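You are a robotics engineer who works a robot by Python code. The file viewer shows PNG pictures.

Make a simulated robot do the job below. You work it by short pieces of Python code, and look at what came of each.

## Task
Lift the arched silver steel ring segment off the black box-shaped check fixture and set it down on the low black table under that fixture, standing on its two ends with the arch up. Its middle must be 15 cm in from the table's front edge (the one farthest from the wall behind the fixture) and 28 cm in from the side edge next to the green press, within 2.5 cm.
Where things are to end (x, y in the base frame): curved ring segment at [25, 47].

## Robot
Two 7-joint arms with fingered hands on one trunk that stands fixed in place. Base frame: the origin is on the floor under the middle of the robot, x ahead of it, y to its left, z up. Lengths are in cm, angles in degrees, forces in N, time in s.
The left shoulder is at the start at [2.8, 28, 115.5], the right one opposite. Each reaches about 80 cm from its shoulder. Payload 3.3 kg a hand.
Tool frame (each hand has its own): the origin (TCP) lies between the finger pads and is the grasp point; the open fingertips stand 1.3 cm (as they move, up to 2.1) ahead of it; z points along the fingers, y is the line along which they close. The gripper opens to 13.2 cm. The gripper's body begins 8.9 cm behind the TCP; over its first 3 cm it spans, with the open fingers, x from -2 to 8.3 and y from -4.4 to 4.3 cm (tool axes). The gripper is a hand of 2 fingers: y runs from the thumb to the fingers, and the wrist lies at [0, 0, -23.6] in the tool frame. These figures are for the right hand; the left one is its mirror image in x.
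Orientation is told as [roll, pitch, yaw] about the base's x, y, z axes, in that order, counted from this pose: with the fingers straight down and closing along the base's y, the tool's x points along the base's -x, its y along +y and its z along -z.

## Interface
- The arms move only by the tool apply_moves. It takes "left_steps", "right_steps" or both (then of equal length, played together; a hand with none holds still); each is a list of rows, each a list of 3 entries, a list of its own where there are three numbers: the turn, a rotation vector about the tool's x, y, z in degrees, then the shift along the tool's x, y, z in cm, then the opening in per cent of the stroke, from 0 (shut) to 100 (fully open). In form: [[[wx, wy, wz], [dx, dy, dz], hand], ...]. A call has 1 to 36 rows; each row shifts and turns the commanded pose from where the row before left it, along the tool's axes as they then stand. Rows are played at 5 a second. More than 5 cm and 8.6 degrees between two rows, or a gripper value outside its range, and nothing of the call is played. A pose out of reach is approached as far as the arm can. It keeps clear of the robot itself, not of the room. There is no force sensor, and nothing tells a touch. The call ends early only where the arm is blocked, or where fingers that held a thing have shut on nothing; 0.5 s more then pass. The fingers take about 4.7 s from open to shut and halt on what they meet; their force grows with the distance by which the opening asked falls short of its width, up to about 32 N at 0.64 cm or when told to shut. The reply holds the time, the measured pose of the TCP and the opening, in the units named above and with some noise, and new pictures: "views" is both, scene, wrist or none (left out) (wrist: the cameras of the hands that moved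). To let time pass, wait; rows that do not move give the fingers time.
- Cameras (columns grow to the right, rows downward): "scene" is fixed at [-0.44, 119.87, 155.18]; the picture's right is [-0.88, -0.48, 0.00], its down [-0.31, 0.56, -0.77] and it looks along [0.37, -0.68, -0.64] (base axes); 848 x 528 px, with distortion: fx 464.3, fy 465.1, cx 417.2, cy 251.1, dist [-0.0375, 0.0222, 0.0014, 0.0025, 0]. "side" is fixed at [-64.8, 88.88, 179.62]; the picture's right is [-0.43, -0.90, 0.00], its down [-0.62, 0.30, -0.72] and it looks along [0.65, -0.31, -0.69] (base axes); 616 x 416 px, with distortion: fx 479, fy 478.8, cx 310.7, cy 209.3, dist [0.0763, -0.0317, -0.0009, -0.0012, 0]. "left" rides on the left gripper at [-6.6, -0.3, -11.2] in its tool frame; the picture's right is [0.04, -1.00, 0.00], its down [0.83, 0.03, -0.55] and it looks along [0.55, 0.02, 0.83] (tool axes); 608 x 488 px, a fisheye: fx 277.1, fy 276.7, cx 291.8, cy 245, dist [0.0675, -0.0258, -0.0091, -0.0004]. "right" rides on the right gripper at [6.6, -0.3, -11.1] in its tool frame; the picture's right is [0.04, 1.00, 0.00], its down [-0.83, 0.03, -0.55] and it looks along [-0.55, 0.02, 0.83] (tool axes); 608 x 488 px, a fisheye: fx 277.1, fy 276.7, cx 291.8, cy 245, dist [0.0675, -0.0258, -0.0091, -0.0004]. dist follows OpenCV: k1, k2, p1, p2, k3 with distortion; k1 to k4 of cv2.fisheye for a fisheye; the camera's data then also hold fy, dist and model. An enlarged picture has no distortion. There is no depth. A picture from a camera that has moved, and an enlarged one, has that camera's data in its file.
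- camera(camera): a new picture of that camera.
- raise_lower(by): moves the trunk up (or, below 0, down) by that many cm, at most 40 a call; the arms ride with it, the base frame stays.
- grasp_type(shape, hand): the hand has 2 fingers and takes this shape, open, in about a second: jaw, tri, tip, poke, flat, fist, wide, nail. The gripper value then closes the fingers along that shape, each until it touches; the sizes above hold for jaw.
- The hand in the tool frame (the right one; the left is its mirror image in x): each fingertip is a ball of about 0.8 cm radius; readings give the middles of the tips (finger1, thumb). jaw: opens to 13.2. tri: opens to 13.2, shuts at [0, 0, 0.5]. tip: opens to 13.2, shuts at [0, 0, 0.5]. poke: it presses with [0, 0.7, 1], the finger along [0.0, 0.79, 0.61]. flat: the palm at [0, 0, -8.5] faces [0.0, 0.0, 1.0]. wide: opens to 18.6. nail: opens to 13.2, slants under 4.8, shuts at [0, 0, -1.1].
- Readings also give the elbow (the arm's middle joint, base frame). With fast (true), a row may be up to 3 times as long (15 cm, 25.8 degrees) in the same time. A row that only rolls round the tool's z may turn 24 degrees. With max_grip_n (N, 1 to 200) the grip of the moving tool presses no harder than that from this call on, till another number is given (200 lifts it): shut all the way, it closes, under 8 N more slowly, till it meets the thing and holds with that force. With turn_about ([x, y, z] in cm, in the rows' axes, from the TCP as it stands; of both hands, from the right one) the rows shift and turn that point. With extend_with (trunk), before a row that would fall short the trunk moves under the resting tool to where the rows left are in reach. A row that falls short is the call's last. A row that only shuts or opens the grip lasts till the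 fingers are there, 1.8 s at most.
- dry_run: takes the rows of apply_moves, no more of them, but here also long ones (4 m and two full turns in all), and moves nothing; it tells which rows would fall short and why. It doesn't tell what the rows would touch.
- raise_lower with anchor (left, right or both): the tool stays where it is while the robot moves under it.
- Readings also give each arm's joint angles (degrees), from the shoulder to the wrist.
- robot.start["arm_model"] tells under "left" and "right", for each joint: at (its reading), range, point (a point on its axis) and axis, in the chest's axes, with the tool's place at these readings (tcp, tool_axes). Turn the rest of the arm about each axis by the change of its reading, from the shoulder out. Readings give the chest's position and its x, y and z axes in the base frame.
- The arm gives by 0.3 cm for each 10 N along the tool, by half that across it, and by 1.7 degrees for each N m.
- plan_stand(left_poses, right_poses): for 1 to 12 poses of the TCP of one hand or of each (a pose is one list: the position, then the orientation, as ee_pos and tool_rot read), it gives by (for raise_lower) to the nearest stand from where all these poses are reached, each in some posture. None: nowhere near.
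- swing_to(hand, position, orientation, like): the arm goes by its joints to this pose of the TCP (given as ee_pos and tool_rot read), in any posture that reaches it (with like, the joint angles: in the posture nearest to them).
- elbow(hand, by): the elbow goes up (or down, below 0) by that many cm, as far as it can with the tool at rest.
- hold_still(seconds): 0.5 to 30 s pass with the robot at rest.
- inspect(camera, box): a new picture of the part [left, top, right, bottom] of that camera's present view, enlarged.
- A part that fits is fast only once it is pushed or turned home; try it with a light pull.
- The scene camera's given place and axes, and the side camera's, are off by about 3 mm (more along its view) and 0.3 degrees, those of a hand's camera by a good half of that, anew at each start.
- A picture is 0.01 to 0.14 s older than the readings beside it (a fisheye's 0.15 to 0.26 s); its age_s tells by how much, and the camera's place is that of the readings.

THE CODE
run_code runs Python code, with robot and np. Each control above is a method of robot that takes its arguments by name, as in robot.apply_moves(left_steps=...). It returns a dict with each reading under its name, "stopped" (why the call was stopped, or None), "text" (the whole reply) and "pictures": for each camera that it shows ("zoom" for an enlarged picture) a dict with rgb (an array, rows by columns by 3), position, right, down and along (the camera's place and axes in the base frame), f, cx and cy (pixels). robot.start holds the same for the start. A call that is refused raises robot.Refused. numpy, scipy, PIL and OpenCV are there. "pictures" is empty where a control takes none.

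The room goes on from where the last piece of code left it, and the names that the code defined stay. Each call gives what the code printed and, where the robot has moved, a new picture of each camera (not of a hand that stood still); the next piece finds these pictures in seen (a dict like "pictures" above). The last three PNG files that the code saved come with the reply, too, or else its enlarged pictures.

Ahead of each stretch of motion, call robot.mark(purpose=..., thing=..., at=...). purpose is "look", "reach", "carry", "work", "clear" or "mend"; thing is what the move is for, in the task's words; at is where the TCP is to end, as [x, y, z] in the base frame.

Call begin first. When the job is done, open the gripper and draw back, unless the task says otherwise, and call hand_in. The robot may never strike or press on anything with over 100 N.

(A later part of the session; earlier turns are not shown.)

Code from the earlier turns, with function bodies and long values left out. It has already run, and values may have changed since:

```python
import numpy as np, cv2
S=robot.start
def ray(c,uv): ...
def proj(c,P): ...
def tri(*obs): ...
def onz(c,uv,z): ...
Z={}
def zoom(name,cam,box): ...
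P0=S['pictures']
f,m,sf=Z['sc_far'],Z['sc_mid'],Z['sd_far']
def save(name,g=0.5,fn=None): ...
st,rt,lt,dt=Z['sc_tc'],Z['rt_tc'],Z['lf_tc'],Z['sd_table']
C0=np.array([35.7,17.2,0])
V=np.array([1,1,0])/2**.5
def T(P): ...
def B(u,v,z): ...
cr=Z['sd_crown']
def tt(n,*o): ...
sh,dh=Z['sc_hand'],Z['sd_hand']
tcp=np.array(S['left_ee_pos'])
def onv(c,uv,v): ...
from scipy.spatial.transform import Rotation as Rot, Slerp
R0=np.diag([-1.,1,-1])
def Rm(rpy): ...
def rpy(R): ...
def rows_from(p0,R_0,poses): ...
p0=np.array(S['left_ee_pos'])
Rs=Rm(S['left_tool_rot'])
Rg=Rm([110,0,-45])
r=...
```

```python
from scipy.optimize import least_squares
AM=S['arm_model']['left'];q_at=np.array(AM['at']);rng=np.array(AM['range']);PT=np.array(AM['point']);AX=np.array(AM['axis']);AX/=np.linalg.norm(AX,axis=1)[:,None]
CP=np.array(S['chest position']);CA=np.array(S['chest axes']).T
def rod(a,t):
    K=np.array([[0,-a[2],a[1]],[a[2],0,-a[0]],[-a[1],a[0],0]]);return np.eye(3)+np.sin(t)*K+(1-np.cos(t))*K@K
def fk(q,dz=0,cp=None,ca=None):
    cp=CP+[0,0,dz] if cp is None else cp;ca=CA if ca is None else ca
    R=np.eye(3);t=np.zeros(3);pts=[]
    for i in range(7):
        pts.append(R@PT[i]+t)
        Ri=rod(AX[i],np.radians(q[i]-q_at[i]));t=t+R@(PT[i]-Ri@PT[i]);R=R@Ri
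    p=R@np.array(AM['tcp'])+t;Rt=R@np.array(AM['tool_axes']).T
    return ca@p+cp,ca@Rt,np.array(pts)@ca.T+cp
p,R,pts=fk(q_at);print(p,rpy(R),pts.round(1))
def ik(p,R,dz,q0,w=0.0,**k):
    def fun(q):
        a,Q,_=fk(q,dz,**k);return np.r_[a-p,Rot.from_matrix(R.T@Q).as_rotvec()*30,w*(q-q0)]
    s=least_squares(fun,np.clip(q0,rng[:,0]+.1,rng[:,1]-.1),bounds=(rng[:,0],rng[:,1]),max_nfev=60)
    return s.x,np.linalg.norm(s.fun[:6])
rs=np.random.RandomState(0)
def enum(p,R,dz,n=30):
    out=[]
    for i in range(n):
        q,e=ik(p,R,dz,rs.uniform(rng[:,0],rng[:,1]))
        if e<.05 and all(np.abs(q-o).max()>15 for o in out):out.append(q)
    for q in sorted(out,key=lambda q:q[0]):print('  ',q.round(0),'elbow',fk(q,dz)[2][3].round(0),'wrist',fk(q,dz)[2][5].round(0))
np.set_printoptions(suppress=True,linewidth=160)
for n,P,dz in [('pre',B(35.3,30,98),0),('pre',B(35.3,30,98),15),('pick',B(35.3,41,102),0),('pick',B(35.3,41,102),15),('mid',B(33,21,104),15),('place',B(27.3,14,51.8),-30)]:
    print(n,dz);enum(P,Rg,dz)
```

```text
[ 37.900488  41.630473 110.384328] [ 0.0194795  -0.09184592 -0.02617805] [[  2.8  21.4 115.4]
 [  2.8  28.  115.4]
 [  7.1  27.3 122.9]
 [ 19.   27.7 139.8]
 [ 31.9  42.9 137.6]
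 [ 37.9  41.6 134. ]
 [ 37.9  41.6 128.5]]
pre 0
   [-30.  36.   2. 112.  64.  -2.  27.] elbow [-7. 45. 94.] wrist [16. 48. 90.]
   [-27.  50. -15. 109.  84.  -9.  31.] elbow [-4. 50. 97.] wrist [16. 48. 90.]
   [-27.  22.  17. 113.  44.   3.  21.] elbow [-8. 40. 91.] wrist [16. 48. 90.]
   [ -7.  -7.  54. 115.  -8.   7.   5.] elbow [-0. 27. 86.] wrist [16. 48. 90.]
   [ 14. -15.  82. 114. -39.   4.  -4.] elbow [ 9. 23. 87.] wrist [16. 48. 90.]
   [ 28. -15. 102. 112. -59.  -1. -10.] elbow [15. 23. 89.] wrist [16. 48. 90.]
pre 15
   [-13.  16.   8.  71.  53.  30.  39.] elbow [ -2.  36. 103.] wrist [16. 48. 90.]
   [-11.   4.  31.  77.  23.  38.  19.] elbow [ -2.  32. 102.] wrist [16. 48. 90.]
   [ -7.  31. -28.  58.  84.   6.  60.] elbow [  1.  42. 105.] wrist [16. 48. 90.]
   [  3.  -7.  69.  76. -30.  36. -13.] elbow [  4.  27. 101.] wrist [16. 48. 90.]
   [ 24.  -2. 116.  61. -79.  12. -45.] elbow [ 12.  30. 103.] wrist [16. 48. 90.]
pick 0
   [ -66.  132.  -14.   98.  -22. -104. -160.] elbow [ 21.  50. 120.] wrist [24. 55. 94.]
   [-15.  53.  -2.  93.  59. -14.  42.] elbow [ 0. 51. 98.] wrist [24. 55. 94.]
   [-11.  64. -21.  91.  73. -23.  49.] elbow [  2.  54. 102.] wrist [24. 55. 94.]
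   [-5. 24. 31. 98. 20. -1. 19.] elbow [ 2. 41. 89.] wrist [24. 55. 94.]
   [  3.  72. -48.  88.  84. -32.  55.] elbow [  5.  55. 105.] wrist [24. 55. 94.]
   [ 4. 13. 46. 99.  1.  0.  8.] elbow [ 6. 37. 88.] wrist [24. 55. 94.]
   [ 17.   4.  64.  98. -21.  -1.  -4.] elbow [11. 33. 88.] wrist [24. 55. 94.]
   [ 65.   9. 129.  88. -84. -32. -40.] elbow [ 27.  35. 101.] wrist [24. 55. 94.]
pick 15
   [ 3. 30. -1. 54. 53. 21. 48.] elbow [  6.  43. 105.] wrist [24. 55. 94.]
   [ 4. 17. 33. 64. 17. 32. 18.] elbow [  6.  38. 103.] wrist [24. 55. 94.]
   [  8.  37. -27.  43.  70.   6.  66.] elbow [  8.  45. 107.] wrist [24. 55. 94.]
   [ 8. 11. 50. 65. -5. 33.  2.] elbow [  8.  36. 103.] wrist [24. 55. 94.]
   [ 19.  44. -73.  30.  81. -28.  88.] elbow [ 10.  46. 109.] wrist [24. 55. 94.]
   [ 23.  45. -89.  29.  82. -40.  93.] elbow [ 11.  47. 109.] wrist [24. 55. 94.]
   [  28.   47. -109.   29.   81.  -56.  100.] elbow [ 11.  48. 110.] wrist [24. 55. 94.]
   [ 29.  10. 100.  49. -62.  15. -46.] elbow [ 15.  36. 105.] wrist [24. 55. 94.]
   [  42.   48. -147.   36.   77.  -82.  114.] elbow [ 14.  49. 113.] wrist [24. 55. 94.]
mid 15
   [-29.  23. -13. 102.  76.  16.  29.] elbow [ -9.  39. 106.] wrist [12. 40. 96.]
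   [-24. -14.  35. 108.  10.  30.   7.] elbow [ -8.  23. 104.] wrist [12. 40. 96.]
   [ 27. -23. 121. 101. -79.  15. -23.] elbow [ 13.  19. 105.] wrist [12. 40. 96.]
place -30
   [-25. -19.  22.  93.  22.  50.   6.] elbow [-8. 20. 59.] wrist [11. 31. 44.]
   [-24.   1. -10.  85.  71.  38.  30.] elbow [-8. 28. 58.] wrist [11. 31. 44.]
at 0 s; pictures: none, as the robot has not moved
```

```python
def handpts(p,R):
    L=np.array([[0,7.4,.5],[0,-7.4,.5],[0,0,0],[0,6,-5],[0,-6,-5],[-8.3,0,-10],[0,4.4,-10],[0,-4.4,-10],[0,0,-23.6]]);return L@R.T+p
def show_swing(q1,dz=0,q0=q_at,n=11):
    for s in np.linspace(0,1,n):
        q=q0+(q1-q0)*s;p,R,pts=fk(q,dz);H=np.array([T(h) for h in handpts(p,R)])
        print(f'{s:.1f} tcp',T(p).round(0),'fing',H[0].round(0),'thumb',H[1].round(0),'elbow',pts[3].round(0),'wrist',pts[5].round(0))
for P,q0 in [(B(35.3,29,98),[-22,12,28,114,30,5,15]),(B(35.3,29,98),[-7,-7,54,115,-8,7,5])]:
    q,e=ik(P,Rg,0,np.array(q0,float));print(q.round(0),e);show_swing(q)
for v in (20,24,27,30):
  for z in (98,104,110):
    print(v,z,robot.plan_stand(left_poses=[list(B(35.3,v,z))+[110,0,-45]])['text'])
```

```text
[-25.  11.  27. 116.  29.   6.  16.] 2.4283502283631653e-14
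0.0 tcp [ 16.  19. 110.] fing [ 21.  24. 110.] thumb [ 10.  14. 110.] elbow [ 19.  28. 140.] wrist [ 38.  42. 134.]
0.1 tcp [ 23.  20. 101.] fing [ 30.  23. 102.] thumb [17. 17. 99.] elbow [ 25.  29. 134.] wrist [ 39.  47. 124.]
0.2 tcp [33. 19. 95.] fing [40. 20. 98.] thumb [27. 19. 91.] elbow [ 30.  30. 127.] wrist [ 37.  51. 116.]
0.3 tcp [44. 18. 93.] fing [49. 16. 98.] thumb [39. 19. 88.] elbow [ 32.  31. 118.] wrist [ 33.  54. 110.]
0.4 tcp [53. 16. 96.] fing [ 56.  14. 102.] thumb [51. 18. 89.] elbow [ 31.  32. 110.] wrist [ 29.  56. 106.]
0.5 tcp [ 59.  16. 102.] fing [ 59.  13. 109.] thumb [59. 19. 95.] elbow [ 28.  32. 102.] wrist [ 25.  57. 104.]
0.6 tcp [ 60.  18. 109.] fing [ 59.  15. 115.] thumb [ 62.  22. 103.] elbow [24. 33. 95.] wrist [ 23.  57. 103.]
0.7 tcp [ 57.  23. 113.] fing [ 55.  18. 119.] thumb [ 59.  27. 108.] elbow [17. 33. 90.] wrist [ 22.  56. 101.]
0.8 tcp [ 50.  27. 114.] fing [ 49.  23. 119.] thumb [ 52.  32. 109.] elbow [ 9. 34. 87.] wrist [21. 54. 98.]
0.9 tcp [ 42.  30. 108.] fing [ 42.  26. 115.] thumb [ 43.  35. 103.] elbow [ 0. 34. 87.] wrist [19. 51. 94.]
1.0 tcp [35. 29. 98.] fing [ 35.  27. 105.] thumb [35. 32. 91.] elbow [-8. 35. 89.] wrist [16. 47. 90.]
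[ -9.  -8.  53. 117.  -6.   7.   6.] 2.2690324076274936e-14
0.0 tcp [ 16.  19. 110.] fing [ 21.  24. 110.] thumb [ 10.  14. 110.] elbow [ 19.  28. 140.] wrist [ 38.  42. 134.]
0.1 tcp [ 22.  21. 102.] fing [ 29.  24. 102.] thumb [ 16.  18. 100.] elbow [ 25.  28. 135.] wrist [ 40.  45. 125.]
0.2 tcp [31. 21. 95.] fing [37. 22. 98.] thumb [24. 20. 92.] elbow [ 29.  28. 128.] wrist [ 39.  48. 116.]
0.3 tcp [40. 20. 93.] fing [45. 19. 98.] thumb [35. 21. 87.] elbow [ 32.  28. 120.] wrist [ 36.  51. 110.]
0.4 tcp [48. 20. 94.] fing [ 52.  18. 100.] thumb [46. 21. 87.] elbow [ 32.  28. 113.] wrist [ 32.  53. 105.]
0.5 tcp [54. 20. 98.] fing [ 55.  17. 105.] thumb [54. 23. 91.] elbow [ 30.  28. 105.] wrist [ 29.  54. 102.]
0.6 tcp [ 56.  22. 103.] fing [ 56.  18. 110.] thumb [57. 25. 97.] elbow [26. 27. 98.] wrist [26. 54. 99.]
0.7 tcp [ 54.  25. 107.] fing [ 53.  21. 113.] thumb [ 56.  29. 102.] elbow [21. 27. 92.] wrist [23. 53. 97.]
0.8 tcp [ 49.  28. 108.] fing [ 48.  24. 114.] thumb [ 51.  33. 103.] elbow [14. 27. 88.] wrist [21. 52. 95.]
0.9 tcp [ 42.  30. 105.] fing [ 42.  26. 112.] thumb [43. 34. 99.] elbow [ 7. 27. 86.] wrist [19. 50. 93.]
1.0 tcp [35. 29. 98.] fing [ 35.  27. 105.] thumb [35. 32. 91.] elbow [-1. 26. 87.] wrist [16. 47. 90.]
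20 98 by: 0.0
20 104 by: 0.0
20 110 by: 10.0
24 98 by: 0.0
24 104 by: 0.0
24 110 by: 10.0
27 98 by: 0.0
27 104 by: 0.0
27 110 by: 0.0
30 98 by: 0.0
30 104 by: 0.0
30 110 by: 0.0
at 0 s; pictures: scene, side
```

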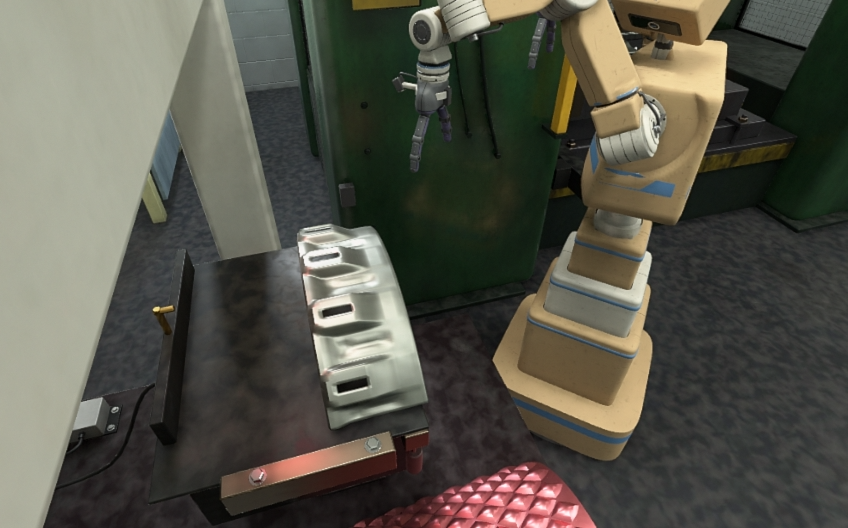

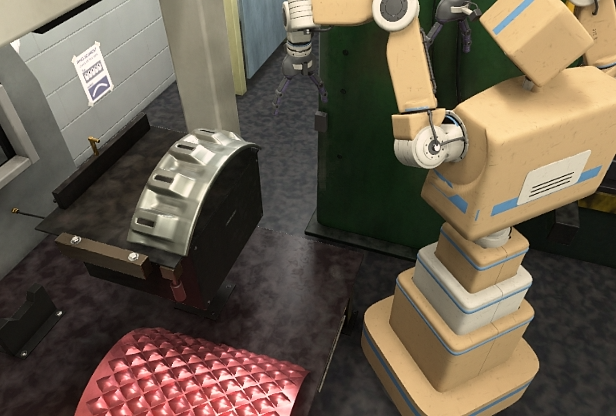

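```python
def dry(poses,p=None,R=None):
    r=robot.dry_run(left_steps=rows_from(p0 if p is None else p,Rs if R is None else R,poses));return r['text'].split('\nleft fingertips')[0]
Ppre=B(35.3,27,97)
tail=[(B(35.3,41,102),Rg,50),(B(35.3,41,105),Rg,0),(B(35,30,105),Rg,0),(B(35,22,104),Rg,0),(B(33,19,95),Rg,0),(B(30,17,85),Rg,0),(B(27.3,14,78),Rg,0)]
for q0 in ([-22,12,28,114,30,5,15],[-30,36,2,112,64,-2,27]):
  q1,e=ik(Ppre,Rg,0,np.array(q0,float))
  sl=Slerp([0,1],Rot.from_matrix([Rs,Rg]))
  for k in (1,.6,.3,0):
    poses=[]
    for s in np.linspace(0,1,11)[1:]:
        p,R,_=fk(q_at+(q1-q_at)*s);pl=p0+(Ppre-p0)*s
        poses.append((k*p+(1-k)*pl,Slerp([0,1],Rot.from_matrix([sl(s).as_matrix(),R]))(k).as_matrix(),50))
    print(q1.round(),k,dry(poses+tail))
```

```text
[-28.   8.  25. 117.  31.   9.  16.] 1 left hand would fall short: row 10 (row 10: the arm would meet the robot's body; short by 6.8 cm and 14.0 degrees; another posture of the arm reaches the last pose; with extend_with the robot looks for a place from which the rows are in reach)
[-28.   8.  25. 117.  31.   9.  16.] 0.6 left hand would fall short: row 4 (row 4: the arm would meet the robot's body; short by 6.0 cm and 19.0 degrees; another posture of the arm reaches the last pose; with extend_with the robot looks for a place from which the rows are in reach)
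[-28.   8.  25. 117.  31.   9.  16.] 0.3 left hand would fall short: row 3, 4, 5, 6, 7, 8, 9, 10, 11, 12, 13, 14, 15, 16, 17 (row 3: the arm would meet the robot's body; short by 4.8 cm and 14.0 degrees; another posture of the arm reaches the last pose; with extend_with the robot looks for a place from which the rows are in reach)
[-28.   8.  25. 117.  31.   9.  16.] 0 left hand would fall short: row 2, 4, 5, 6, 7, 8, 9, 10, 11 (row 2: the arm would meet the robot's body; short by 0.6 cm and 3.0 degrees; another posture of the arm reaches the last pose; with extend_with the robot looks for a place from which the rows are in reach)
[-33.  33.   0. 115.  67.   2.  25.] 1 left hand would fall short: row 10 (row 10: the arm would meet the robot's body; short by 7.0 cm and 13.0 degrees; another posture of the arm reaches the last pose; with extend_with the robot looks for a place from which the rows are in reach)
[-33.  33.   0. 115.  67.   2.  25.] 0.6 left hand would fall short: row 4 (row 4: the arm would meet the robot's body; short by 5.5 cm and 17.0 degrees; another posture of the arm reaches the last pose; with extend_with the robot looks for a place from which the rows are in reach)
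[-33.  33.   0. 115.  67.   2.  25.] 0.3 left hand would fall short: row 3, 4, 5, 6, 7, 8, 9, 10, 11, 12, 13, 14, 15, 16, 17 (row 3: the arm would meet the robot's body; short by 5.1 cm and 14.0 degrees; another posture of the arm reaches the last pose; with extend_with the robot looks for a place from which the rows are in reach)
[-33.  33.   0. 115.  67.   2.  25.] 0 left hand would fall short: row 2, 4, 5, 6, 7, 8, 9, 10, 11 (row 2: the arm would meet the robot's body; short by 0.6 cm and 3.0 degrees; another posture of the arm reaches the last pose; with extend_with the robot looks for a place from which the rows are in reach)
at 0 s; pictures: scene, side
```

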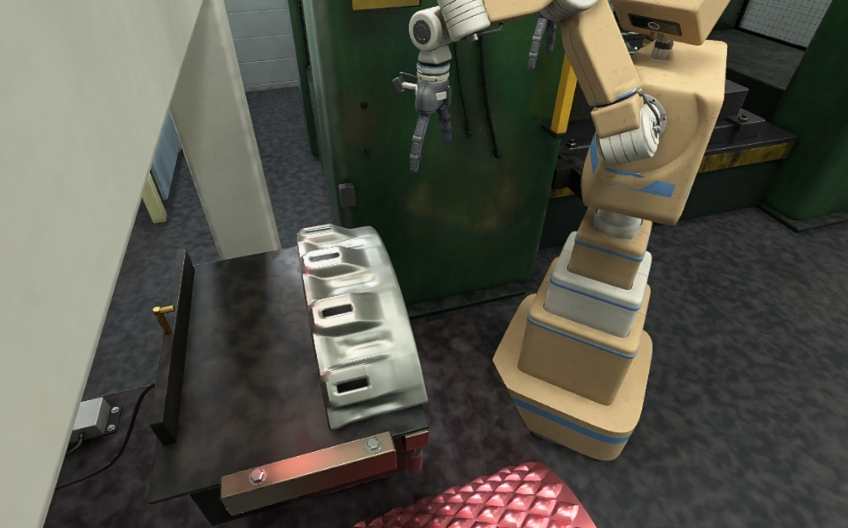

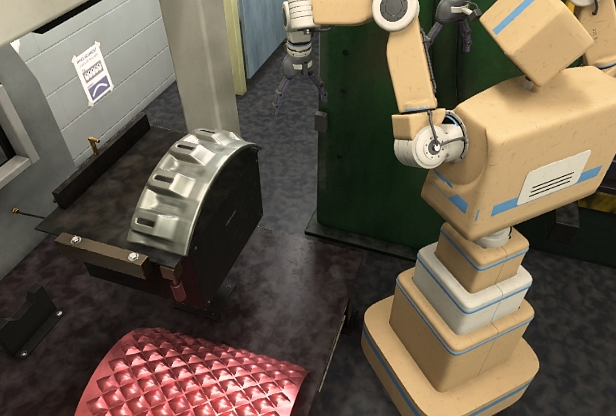

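```python
print('press base',T(onz(st,(40,143),0)),T(onz(st,(592,20),0)),onz(st,(592,20),0))
Rr,Ll=P0['right'],P0['left']
for n,a_,b_ in [('bar end1',(112,16),(538,248)),('bar end2',(140,29),(521,228)),('press corner',(188,100),(472,125))]:
    P,r=tri((Rr,a_),(Ll,b_));print(n,P,T(P),r)
P,r=tri((Rr,(80,135)),(P0['scene'],(558,131)));print('yellow low',P,T(P),r)
zoom('lf_red','left',[130,140,290,300]);save('lf_red',.6)
zoom('lf_right','left',[440,110,608,330]);save('lf_right',.6)
zoom('sc_right','scene',[500,0,848,260]);save('sc_right',.6)
```

```text
press base [-36.51  10.96   0.  ] [-36.7  -45.68   0.  ] [ 29.35 -41.05   0.  ]
bar end1 [ -0.97 -43.92  59.64] [-17.29 -69.15  59.64] [0.09, 0.09]
bar end2 [  3.4  -38.49  52.71] [-16.54 -62.22  52.71] [0.18, 0.18]
press corner [ 29.41 -43.46   0.26] [-38.45 -47.34   0.26] [0.35, 0.35]
yellow low [ 28.81 -37.87  83.76] [-34.07 -43.81  83.76] [0.29, 0.29]
lf_red 3.27 times; it has an f, cx and cy of its own (608, 608, 3)
lf_right 0.51 times; it has an f, cx and cy of its own (608, 608, 3)
sc_right 2.00 times; it has an f, cx and cy of its own (527, 848, 3)
at 0 s; pictures: lf_red.png, lf_right.png, sc_right.png
```

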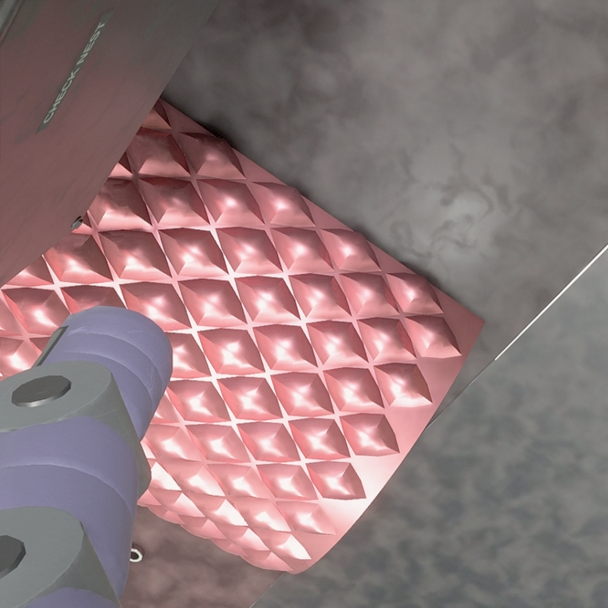

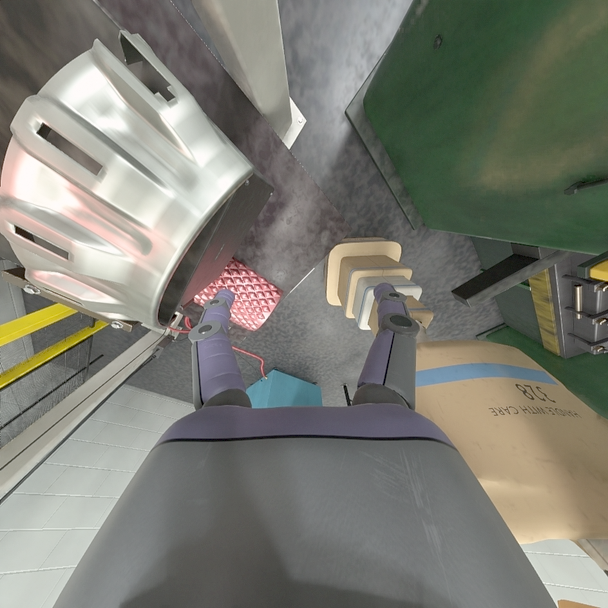

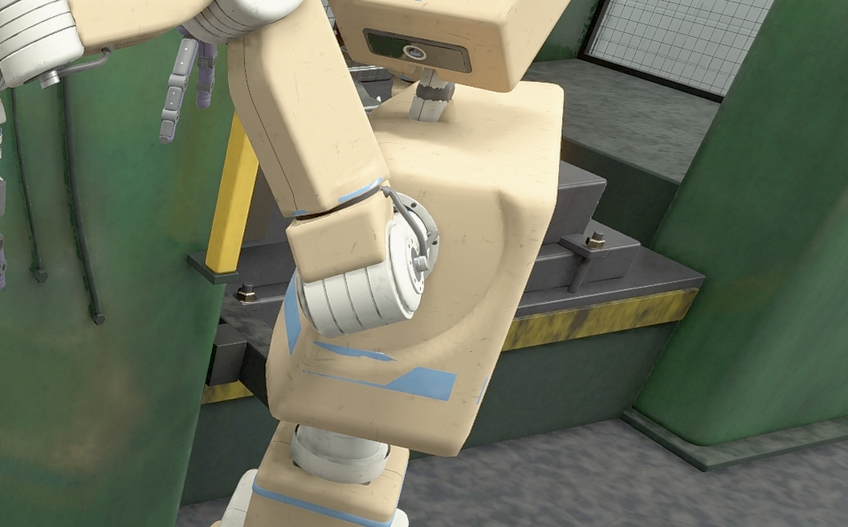

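```python
lr=Z['lf_red']
print('red',[T(onz(lr,uv,39.3)) for uv in [(485,322),(400,263),(270,173),(160,97)]])
print('edge',[T(onz(lr,uv,39.3)) for uv in [(251,606),(460,396)]])
def resample(fn,maxd=4.0,maxa=7.5,N=400,ease=False):
    ss=np.linspace(0,1,N);X=[fn(s) for s in ss]
    c=np.r_[0,np.cumsum([max(np.linalg.norm(X[i+1][0]-X[i][0])/maxd,np.degrees(Rot.from_matrix(X[i][1].T@X[i+1][1]).magnitude())/maxa) for i in range(N-1)])]
    n=int(np.ceil(c[-1]))
    if ease:
        w=np.r_[.35,.7,np.ones(max(n-2,0)),.7,.35];t=np.cumsum(w)/w.sum()
    else:t=np.linspace(0,1,n+1)[1:]
    return [fn(float(np.interp(x*c[-1],c,ss))) for x in t]
Rg=Rm([111,0,-45])
Ppre=B(35.4,29.5,97.6)
tail=[(B(35.4,40.6,101.9),Rg,50),(B(35.3,40.6,105),Rg,0),(B(35,22,104),Rg,0),(B(33,19,95),Rg,0),(B(27.3,14,80),Rg,0)]
sl=Slerp([0,1],Rot.from_matrix([Rs,Rg]))
def mk(q1,kp,kr):
    e0=p0-fk(q_at)[0]
    def fn(s):
        p,R,_=fk(q_at+(q1-q_at)*s);p=p+e0*(1-s);pl=p0+(Ppre-p0)*s
        A=sl(s).as_matrix();w=Rot.from_matrix(A.T@R).as_rotvec()
        return (kp*p+(1-kp)*pl,A@Rot.from_rotvec(w*kr).as_matrix(),100-55*s)
    return fn
for q0 in ([-22,12,28,114,30,5,15],[-30,36,2,112,64,-2,27]):
  q1,e=ik(Ppre,Rg,0,np.array(q0,float))
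  for kp,kr in ((1,1),(.8,.8),(.8,.4),(.6,0),(.4,0),(.4,-.5),(.2,-.5)):
    poses=resample(mk(q1,kp,kr),N=60)
    print(q1.round(),kp,kr,len(poses),dry(poses+tail)[:150])
```

```text
red [array([52.36,  2.99, 39.3 ]), array([52.85, 13.24, 39.3 ]), array([53.54, 27.44, 39.3 ]), array([54.07, 38.25, 39.3 ])]
edge [array([105.07,  -0.6 ,  39.3 ]), array([61.35, -0.66, 39.3 ])]
Traceback (most recent call last):
  File "code15", line 28, in <module>
    print(q1.round(),kp,kr,len(poses),dry(poses+tail)[:150])
                                      ~~~^^^^^^^^^^^^
  File "code13", line 3, in dry
    r=robot.dry_run(left_steps=rows_from(p0 if p is None else p,Rs if R is None else R,poses));return r['text'].split('\nleft fingertips')[0]
Refused: the rows must be a list of 1 to 36 entries
at 0 s; pictures: none, as the robot has not moved
```

```python
for q0 in ([-22,12,28,114,30,5,15],[-30,36,2,112,64,-2,27]):
  q1,e=ik(Ppre,Rg,0,np.array(q0,float))
  for kp,kr in ((1,1),(.8,.8),(.8,.4),(.6,0),(.4,0),(.4,-.5),(.2,-.5)):
    poses=resample(mk(q1,kp,kr),4.8,8.3,N=60)
    print(q1.round(),kp,kr,len(poses),dry((poses+tail)[:36])[:150])
```

```text
[-24.  11.  27. 113.  29.   8.  17.] 1 1 30 every row is in reach
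[-24.  11.  27. 113.  29.   8.  17.] 0.8 0.8 26 every row is in reach
[-24.  11.  27. 113.  29.   8.  17.] 0.8 0.4 20 left hand would fall short: row 9, 10, 11, 12, 13, 14, 15, 16, 17, 18, 19, 20, 21 (row 9: joint 4 at its end (1 is at the shoulder); short by 2.0 cm a
[-24.  11.  27. 113.  29.   8.  17.] 0.6 0 15 left hand would fall short: row 6, 7, 8, 9, 10, 11, 12, 13, 14, 15, 16, 18, 19, 20 (row 6: joint 4 at its end (1 is at the shoulder); short by 4.6 cm 
[-24.  11.  27. 113.  29.   8.  17.] 0.4 0 15 left hand would fall short: row 6, 7, 8, 9, 10, 11, 12, 13, 14, 15, 16, 18, 19, 20 (row 6: joint 4 at its end (1 is at the shoulder); short by 3.0 cm 
[-24.  11.  27. 113.  29.   8.  17.] 0.4 -0.5 19 left hand would fall short: row 7, 8, 9, 10, 11, 12, 13, 14, 15, 16, 17, 18, 19, 20, 21, 22, 23, 24 (row 7: joint 1, 7 at its end (1 is at the shoulde
[-24.  11.  27. 113.  29.   8.  17.] 0.2 -0.5 19 left hand would fall short: row 7, 8, 9, 10, 11, 12, 13, 14, 15, 16, 17, 18, 19, 20, 21, 22, 23, 24 (row 7: joint 7 at its end (1 is at the shoulder);
[-30.  35.   2. 111.  64.   1.  27.] 1 1 32 every row is in reach
[-30.  35.   2. 111.  64.   1.  27.] 0.8 0.8 28 every row is in reach
[-30.  35.   2. 111.  64.   1.  27.] 0.8 0.4 22 left hand would fall short: row 9, 10, 11, 12, 13, 14, 15, 16, 17, 18, 19, 20, 21, 22, 23 (row 9: joint 4 at its end (1 is at the shoulder); short by 
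[-30.  35.   2. 111.  64.   1.  27.] 0.6 0 16 left hand would fall short: row 6, 7, 8, 9, 10, 11, 12, 13, 14, 15, 16, 17, 18, 19, 20, 21 (row 6: joint 4 at its end (1 is at the shoulder); short by
[-30.  35.   2. 111.  64.   1.  27.] 0.4 0 15 left hand would fall short: row 5, 6, 7, 8, 9, 10, 11, 12, 13, 14, 15, 16, 17, 18, 19, 20 (row 5: joint 4 at its end (1 is at the shoulder); short by 
[-30.  35.   2. 111.  64.   1.  27.] 0.4 -0.5 20 left hand would fall short: row 7, 8, 9, 10, 11, 12, 13, 14, 15, 16, 17, 18, 19, 20, 21, 22, 23, 24, 25 (row 7: joint 1, 7 at its end (1 is at the sho
[-30.  35.   2. 111.  64.   1.  27.] 0.2 -0.5 20 left hand would fall short: row 7, 8, 9, 10, 11, 12, 13, 14, 15, 16, 17, 18, 19, 20, 21, 22, 23, 24, 25 (row 7: joint 1, 7 at its end (1 is at the sho
at 0 s; pictures: scene, side
```

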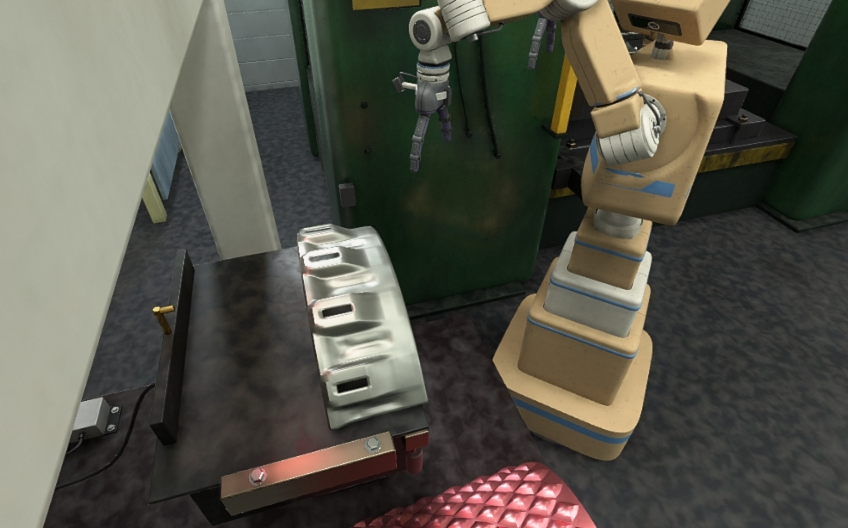

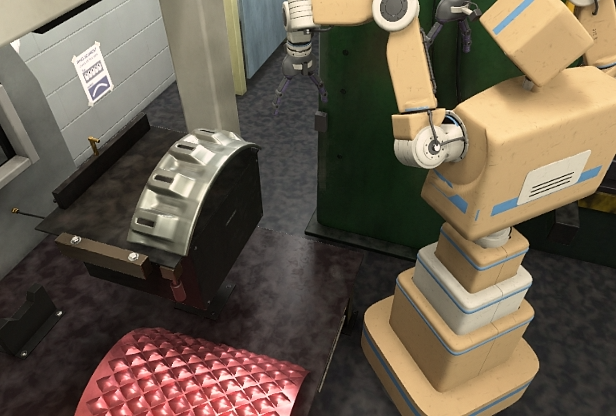

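```python
def hand_model(g):
    h=.8+6.6*g/100;pip=3.5+2.4*g/100
    return np.array([[0,h,.5,.9],[0,-h,.5,.9],[0,pip,-4.8,1.2],[0,-pip,-4.8,1.2],[-7,0,-11,2.2],[0,3,-11,2.3],[0,-3,-11,2.3],[0,0,-18,4],[0,0,-23.6,5]])
def clear(poses):
    m=[]
    for p,R,g in poses:
        H=hand_model(g);Q=np.array([T(x) for x in H[:,:3]@R.T+p])
        d=np.hypot(np.maximum(33.6-Q[:,1],0),np.maximum(Q[:,2]-101,0))-H[:,3];m.append(d.min())
    return np.round(m,1)
Ppre=B(35.4,28.8,97.4)
q1,e=ik(Ppre,Rg,0,np.array([-22,12,28,114,30,5,15.]))
for kp,kr in ((.8,.8),(.7,.7),(.6,.7),(.6,.6),(.5,.6),(.5,.8)):
    poses=resample(mk(q1,kp,kr),4.8,8.3,N=60)
    print(kp,kr,len(poses),dry((poses+tail)[:36])[:150]);print(clear(poses))
```

```text
0.8 0.8 26 every row is in reach
[ 9.9  9.1  9.3  7.3  5.8  5.1  5.   5.3  5.9  6.5  7.2  8.   8.7  9.3  9.8 10.2  9.6  8.9  8.2  7.5  6.3  4.9  2.8  0.6  0.9  2.1]
0.7 0.7 24 every row is in reach
[ 9.9  9.1  9.3  8.   6.9  6.5  6.6  7.   7.6  8.3  9.   9.6 10.2 10.6  9.9  8.9  8.   7.1  6.   4.7  2.8  0.9  1.   2.1]
0.6 0.7 24 every row is in reach
[10.1  9.4  9.5  8.9  7.7  7.1  6.9  7.1  7.5  8.   8.6  9.1  9.5  9.9  9.3  8.2  7.2  6.2  5.1  3.8  2.2  1.1  1.2  2.1]
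0.6 0.6 22 every row is in reach
[ 9.8  9.1  9.3  9.   8.2  8.1  8.3  8.8  9.4 10.1 10.7 11.2 10.6  9.5  8.3  7.1  6.   4.6  3.   1.4  1.2  2.1]
0.5 0.6 22 every row is in reach
[10.1  9.5  9.5  9.9  9.   8.6  8.6  8.9  9.3  9.7 10.2 10.5 10.   8.9  7.7  6.5  5.3  4.   2.6  1.6  1.4  2.1]
0.5 0.8 26 every row is in reach
[10.6 10.  10.  10.   8.5  7.4  6.8  6.4  6.3  6.5  6.7  7.   7.2  7.5  7.6  7.7  7.5  6.5  5.6  4.6  3.5  2.4  1.4  1.1  1.4  2.1]
at 0 s; pictures: scene, side
```

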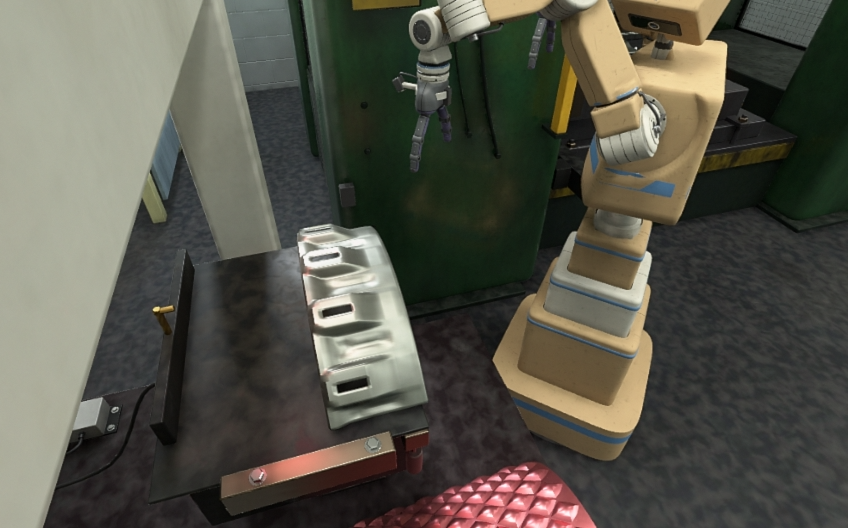

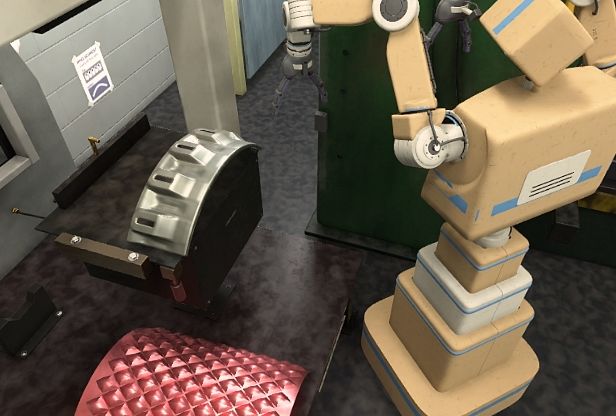

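```python
Ppre=B(35.4,27.3,96.8)
q1,e=ik(Ppre,Rg,0,np.array([-22,12,28,114,30,5,15.]))
tail=[(B(35.4,40.6,101.9),Rg,50),(B(35.3,40.6,105),Rg,0),(B(35,22,104),Rg,0),(B(33,19,95),Rg,0),(B(27.3,14,80),Rg,0)]
for kp,kr in ((.6,.6),(.5,.6),(.5,.55),(.4,.55),(.3,.6)):
    poses=resample(mk(q1,kp,kr),4.5,8.0,N=80,ease=True)
    print(kp,kr,len(poses),dry((poses+tail)[:36])[:150]);print(clear(poses))
```

```text
0.6 0.6 25 every row is in reach
[10.9  9.9  9.3  9.4  9.2  8.5  8.3  8.5  8.9  9.5 10.2 10.8 11.3 11.7 10.9  9.8  8.7  7.5  6.3  5.   3.5  2.5  2.6  3.1  3.6]
0.5 0.6 25 every row is in reach
[11.  10.2  9.6  9.7 10.1  9.2  8.8  8.8  9.   9.4  9.9 10.3 10.7 11.  10.3  9.3  8.2  7.   5.8  4.6  3.4  2.8  2.7  3.2  3.6]
0.5 0.55 24 left hand would fall short: row 11, 12, 13, 14, 15, 16, 17, 18, 19, 20, 21, 22, 23, 24, 25, 26, 27, 28, 29 (row 11: the arm would meet the robot's bod
[11.  10.   9.5  9.6 10.1  9.6  9.4  9.5  9.9 10.4 10.9 11.3 11.7 11.   9.9  8.8  7.6  6.4  5.1  3.8  3.   2.8  3.2  3.6]
0.4 0.55 24 left hand would fall short: row 10, 11, 12, 13, 14, 15, 16, 17, 18, 19, 20, 21, 22, 23, 24, 25, 26, 27, 28, 29 (row 10: the arm would meet the robot's
[11.1 10.3  9.8  9.9 10.3 10.4 10.   9.9 10.  10.3 10.5 10.8 11.1 10.3  9.4  8.3  7.2  6.   4.9  3.9  3.2  3.   3.3  3.6]
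0.3 0.6 25 left hand would fall short: row 9, 10, 11, 12, 13, 14, 15, 16, 17, 18, 19, 20, 21, 22, 23, 24, 25, 26, 27, 28, 29, 30 (row 9: the arm would meet the r
[11.3 10.8 10.4 10.4 10.7 11.  10.4  9.9  9.6  9.5  9.5  9.5  9.6  9.7  9.1  8.2  7.3  6.3  5.4  4.5  3.8  3.3  3.2  3.4  3.6]
at 0 s; pictures: scene, side
```

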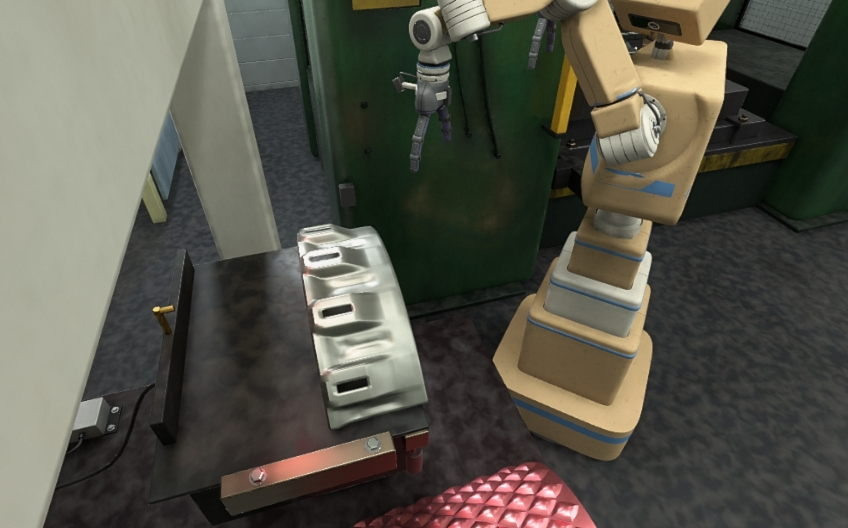

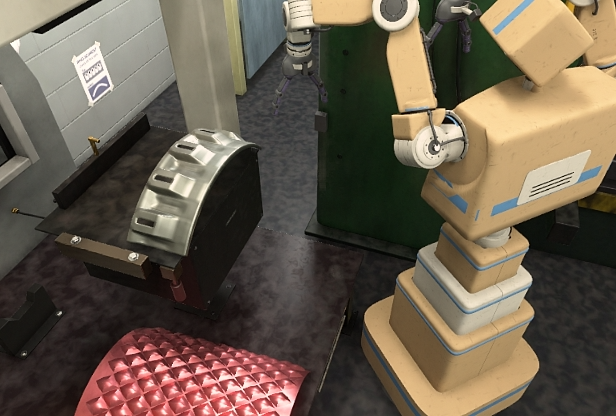

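```python
Ppre=B(35.4,27.3,97.8)
q1,e=ik(Ppre,Rg,0,np.array([-22,12,28,114,30,5,15.]))
poses=resample(mk(q1,.66,.67),4.5,8.0,N=120,ease=True)
t=dry((poses+tail)[:36]);print(len(poses),t,clear(poses))
def state(r):
    print('t',r['time'],'stopped',r['stopped'],'tcp',r['left_ee_pos'],T(r['left_ee_pos']),'rot',r['left_tool_rot'],'w',r['left_gripper_width'],'tips',r['left_fingertips'],'q',r['left_joint angles'],'elbow',r['left_elbow'],'chest',r['chest position'],r['trunk travel left (down, up)'])
if t.startswith('every'):
    robot.mark(purpose='reach',thing='arched silver steel ring segment',at=B(35.4,40.6,101.9).round(1).tolist())
    r=robot.apply_moves(left_steps=rows_from(p0,Rs,poses));state(r);last=r;cmd=(poses[-1][0],poses[-1][1])
```

```text
26 every row is in reach [10.9  9.9  9.3  9.5  8.5  7.6  7.2  7.4  7.9  8.5  9.2  9.9 10.5 11.1 11.6 10.9  9.8  8.9  7.9  6.8  5.5  3.9  2.4  2.5  3.1  3.6]
t 6.7 stopped None tcp [29.65, 61.31, 98.09] [35.47 26.91 98.09] rot [111.2, -0.1, -44.9] w 5.92 tips [[0.0, 3.74, 0.44], [-0.06, -3.84, 0.53]] q [34.7, -15.0, 116.5, 116.1, -73.9, 0.2, -8.4] elbow [17.28, 22.88, 90.53] chest [1.05, 0.24, 115.49] [-43.6, 32.5]
at 7 s; pictures: scene, left, side
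```

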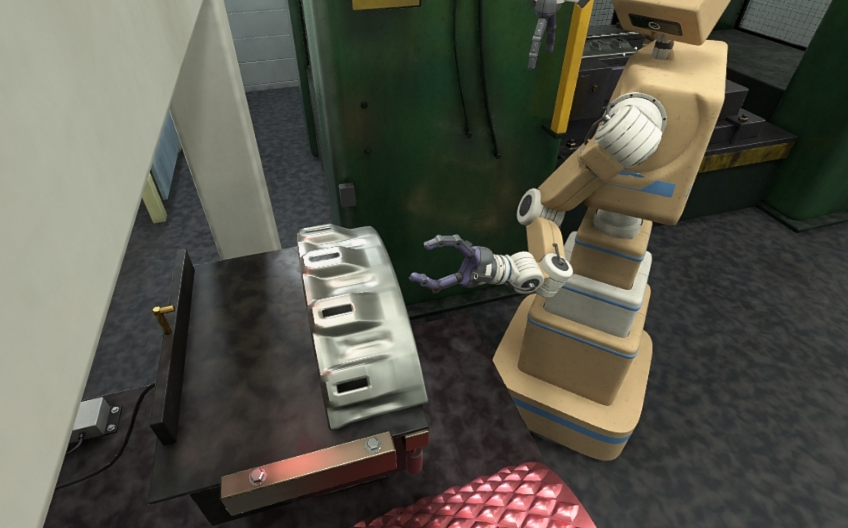

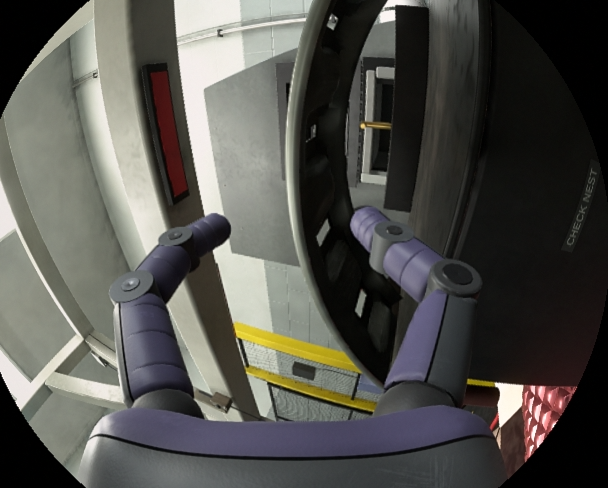

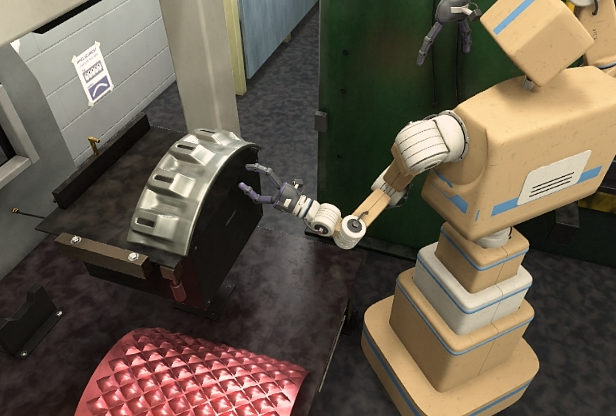

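```python
L1=seen['left']
zoom('lf_under','left',[260,60,420,280]);save('lf_under',.45)
zoom('sc_h2','scene',[385,215,505,310]);save('sc_h2',.7)
zoom('sd_h2','side',[195,145,315,225]);save('sd_h2',.7)
pc=np.array(last['left_ee_pos']);Rc=Rm(last['left_tool_rot'])
tips=np.array(last['left_fingertips'])@Rc.T+pc
for n in ('sc_h2','sd_h2','lf_under'):print(n,proj(Z[n],tips).round(0))
print(proj(Z['lf_under'],[B(34.25,47.35,102.95),B(34.29,42.74,103),B(35.52,42.77,103),B(35.48,47.36,103),B(35.5,33.65,99.8),B(30,33.65,99.3)]).round(0))
```

```text
lf_under 2.28 times; it has an f, cx and cy of its own (608, 608, 3)
sc_h2 5.55 times; it has an f, cx and cy of its own (527, 848, 3)
sd_h2 5.16 times; it has an f, cx and cy of its own (417, 616, 3)
sc_h2 [[347. 170.]
 [264. 342.]]
sd_h2 [[288. 116.]
 [251. 209.]]
lf_under [[ -5. 480.]
 [357. 462.]]
[[228. 235.]
 [195. 256.]
 [196. 287.]
 [227. 262.]
 [199. 366.]
 [216. 149.]]
at 7 s; pictures: lf_under.png, sc_h2.png, sd_h2.png
```

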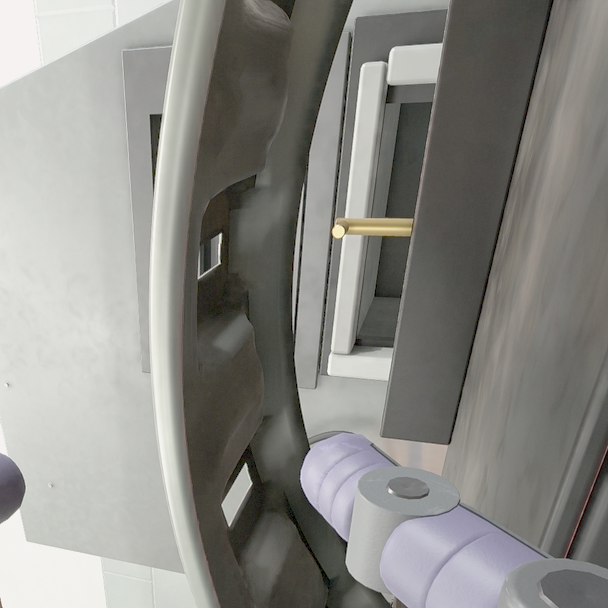

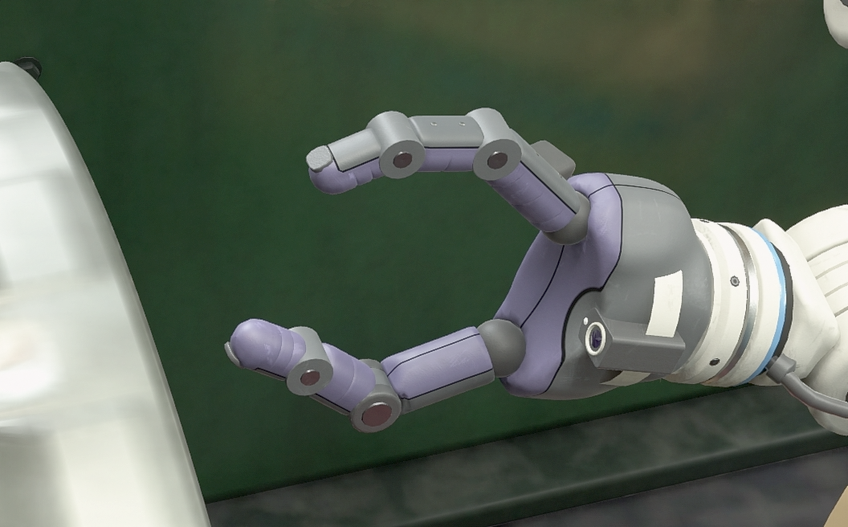

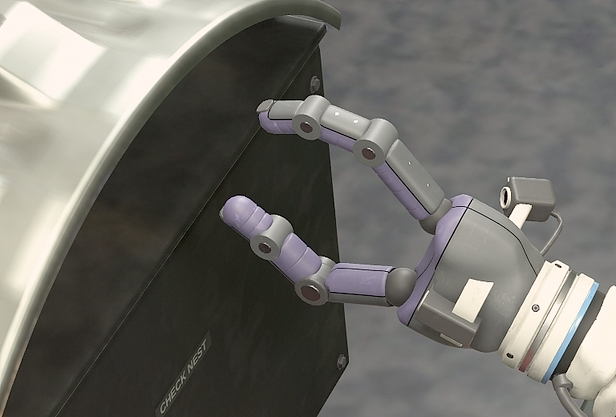

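```python
a2,b2,lu=Z['sc_h2'],Z['sd_h2'],Z['lf_under']
for n,p,q in [('ftip',(331,171),(274,118)),('ttip',(254,342),(238,212)),('fdip',(401,160),(305,126)),('tdip',(310,378),(264,247)),('fpip',(496,160),(368,153)),('tpip',(376,414),(310,292)),('fbase',(566,217),(436,217)),('tbase',(496,347),(402,287))]:
    P,r=tri((a2,p),(b2,q));print(n,T(P),(Rc.T@(P-pc)).round(2),r)
print([T(t) for t in tips])
lc=Z['lf_crown']
# slot 3 from the two hand-camera views
tt('s3 far back',(lu,(221,233)),(lc,(32,471)))
tt('s3 near back',(lu,(220,262)),(lc,(31,487)))
tt('s3 far back',(lu,(221,233)),(f,(206,278)),(cr,(152,71)))
# lip: lower edge seen in hand camera now vs. start picture
for v in (33.3,33.7,34.1,34.5):
    print(v,'now low',[onv(lu,uv,v) for uv in [(226,0),(198,120),(184,250),(183,380),(200,520)]])
    print(v,'now top',[onv(lu,uv,v) for uv in [(181,0),(160,120),(150,250),(152,380),(172,520)]])
    print(v,'start',[onv(lc,uv,v) for uv in [(529,366),(480,410),(430,468),(385,540),(353,606)]])
```

```text
ftip [ 35.77  26.57 101.86] [0.29 3.64 1.05] [0.15, 0.15]
ttip [35.86 29.25 94.97] [ 0.39 -3.75  1.05] [0.18, 0.18]
fdip [ 36.59  24.46 102.51] [ 1.12  5.01 -0.69] [0.13, 0.13]
tdip [36.72 27.51 93.67] [ 1.26 -4.34 -1.04] [0.11, 0.11]
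fpip [ 36.62  21.12 101.75] [ 1.16  5.51 -4.07] [0.15, 0.15]
tpip [36.78 25.07 91.3 ] [ 1.32 -5.66 -4.17] [0.13, 0.13]
fbase [35.81 18.02 97.85] [ 0.36  2.99 -8.38] [0.19, 0.19]
tbase [35.72 20.23 92.26] [ 0.27 -3.02 -8.34] [0.17, 0.17]
[array([ 35.47,  25.97, 101.74]), array([35.41, 28.8 , 94.7 ])]
s3 far back [ 33.97  46.63 103.01] [0.12, 0.12]
s3 near back [ 35.2   46.75 103.05] [0.18, 0.18]
s3 far back [ 34.29  47.28 103.13] [0.2, 0.07, 0.19]
33.3 now low [array([27.25, 33.3 , 98.99]), array([29.39, 33.3 , 99.64]), array([ 32.26,  33.3 , 100.06]), array([ 35.84,  33.3 , 100.18]), array([40.7 , 33.3 , 99.71])]
33.3 now top [array([ 27.17,  33.3 , 100.01]), array([ 29.36,  33.3 , 100.6 ]), array([ 32.29,  33.3 , 101.03]), array([ 35.94,  33.3 , 101.18]), array([ 40.9 ,  33.3 , 100.72])]
33.3 start [array([12.91, 33.3 , 89.4 ]), array([17.14, 33.3 , 93.89]), array([21.9 , 33.3 , 96.98]), array([28.21, 33.3 , 98.55]), array([35.58, 33.3 , 98.9 ])]
33.7 now low [array([27.21, 33.7 , 99.11]), array([29.4 , 33.7 , 99.78]), array([ 32.34,  33.7 , 100.21]), array([ 36.01,  33.7 , 100.33]), array([40.98, 33.7 , 99.84])]
33.7 now top [array([ 27.13,  33.7 , 100.15]), array([ 29.37,  33.7 , 100.76]), array([ 32.36,  33.7 , 101.2 ]), array([ 36.11,  33.7 , 101.35]), array([ 41.19,  33.7 , 100.88])]
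33.7 start [array([13.01, 33.7 , 88.08]), array([17.41, 33.7 , 92.75]), array([22.37, 33.7 , 95.97]), array([28.93, 33.7 , 97.61]), array([36.61, 33.7 , 97.97])]
34.1 now low [array([27.16, 34.1 , 99.23]), array([29.41, 34.1 , 99.91]), array([ 32.41,  34.1 , 100.35]), array([ 36.17,  34.1 , 100.48]), array([41.26, 34.1 , 99.98])]
34.1 now top [array([ 27.08,  34.1 , 100.29]), array([ 29.38,  34.1 , 100.92]), array([ 32.44,  34.1 , 101.37]), array([ 36.28,  34.1 , 101.52]), array([ 41.47,  34.1 , 101.04])]
34.1 start [array([13.1 , 34.1 , 86.76]), array([17.68, 34.1 , 91.62]), array([22.83, 34.1 , 94.97]), array([29.66, 34.1 , 96.66]), array([37.64, 34.1 , 97.04])]
34.5 now low [array([27.12, 34.5 , 99.35]), array([ 29.42,  34.5 , 100.05]), array([ 32.49,  34.5 , 100.5 ]), array([ 36.33,  34.5 , 100.63]), array([ 41.54,  34.5 , 100.12])]
34.5 now top [array([ 27.04,  34.5 , 100.44]), array([ 29.38,  34.5 , 101.08]), array([ 32.52,  34.5 , 101.54]), array([ 36.44,  34.5 , 101.7 ]), array([ 41.76,  34.5 , 101.2 ])]
34.5 start [array([13.2 , 34.5 , 85.44]), array([17.95, 34.5 , 90.49]), array([23.3 , 34.5 , 93.96]), array([30.39, 34.5 , 95.72]), array([38.67, 34.5 , 96.12])]
at 7 s; pictures: none, as the robot has not moved
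```

```python
def line(pa,Ra,ga,pb,Rb,gb,ts):
    w=Rot.from_matrix(Ra.T@Rb).as_rotvec()
    return [(pa+(pb-pa)*t,Ra@Rot.from_rotvec(w*t).as_matrix(),ga+(gb-ga)*t) for t in ts]
Rg=Rm([111.5,0,-45])
Pg=B(35.25,40.25,102.3)
ins=line(pc,Rc,45,Pg,Rg,20,[.07,.2,.37,.54,.69,.82,.91,.97,1])
rest=[(Pg+[0,0,4],Rg,0),(B(35,32,106),Rg,0),(B(34,24,105),Rg,0),(B(32,20,99),Rg,0),(B(30,17,92),Rg,0),(B(27.3,14,85),Rg,0),(B(27.3,14,78),Rg,0),(B(27.3,4,77),Rg,45),(B(27.3,1,77),Rg,45)]
t=dry(ins+rest,pc,Rc);print(t)
if t.startswith('every'):
    r=robot.apply_moves(left_steps=rows_from(pc,Rc,ins));state(r);last=r
    zoom('sc_h3','scene',[310,215,430,310]);save('sc_h3',.8)
    zoom('sd_h3','side',[165,130,285,210]);save('sd_h3',.8)
```

```text
left hand would fall short: row 17, 18 (row 17: the arm would meet the robot's body; short by 4.5 cm and 0.0 degrees; the last pose is in reach with the trunk moved by -10.0 cm; with extend_with the robot looks for a place from which the rows are in reach)
at 7 s; pictures: scene, side
```

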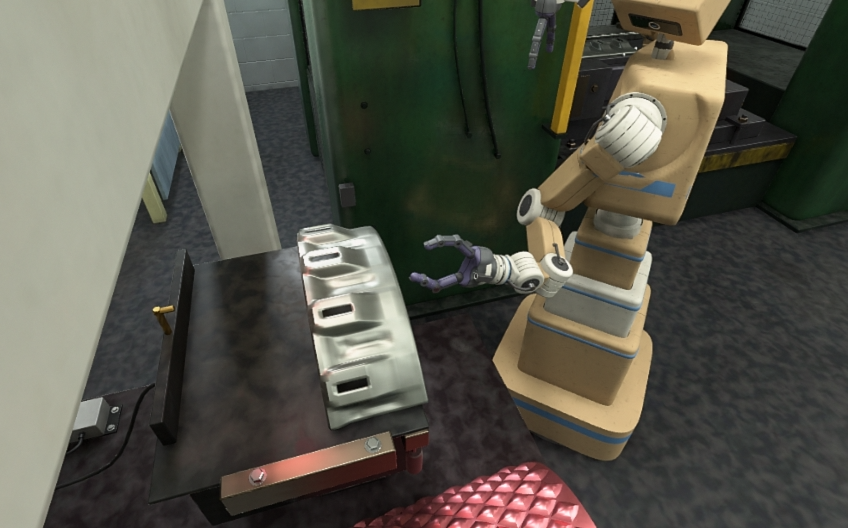

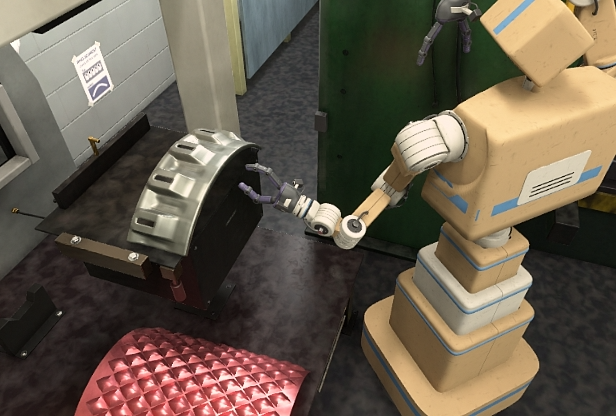

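```python
base=rest[:-2]
for nm,ret in dict(
 a=[(B(28,9,77.6),Rm([111.5,0,-55]),45),(B(29.5,3,77.4),Rm([111.5,0,-68]),45),(B(33,0,80),Rm([105,0,-75]),45)],
 b=[(B(29,9,77.6),Rm([108,0,-58]),45),(B(31,3,77.4),Rm([105,0,-72]),45),(B(35,-2,82),Rm([100,0,-80]),45)],
 c=[(B(30,9,77.6),Rm([111.5,0,-50]),45),(B(33,3,77.4),Rm([111.5,0,-55]),45),(B(37,0,80),Rm([105,0,-60]),45)]).items():
    print(nm,dry(ins+base+ret,pc,Rc))
    print(robot.plan_stand(left_poses=[list(p-[0,0,26])+list(rpy(R)) for p,R,g in [base[-1]]+ret])['text'])
```

```text
a every row is in reach
by: -40.0
b every row is in reach
by: -30.0
c every row is in reach
by: -20.0
at 7 s; pictures: scene, side
```

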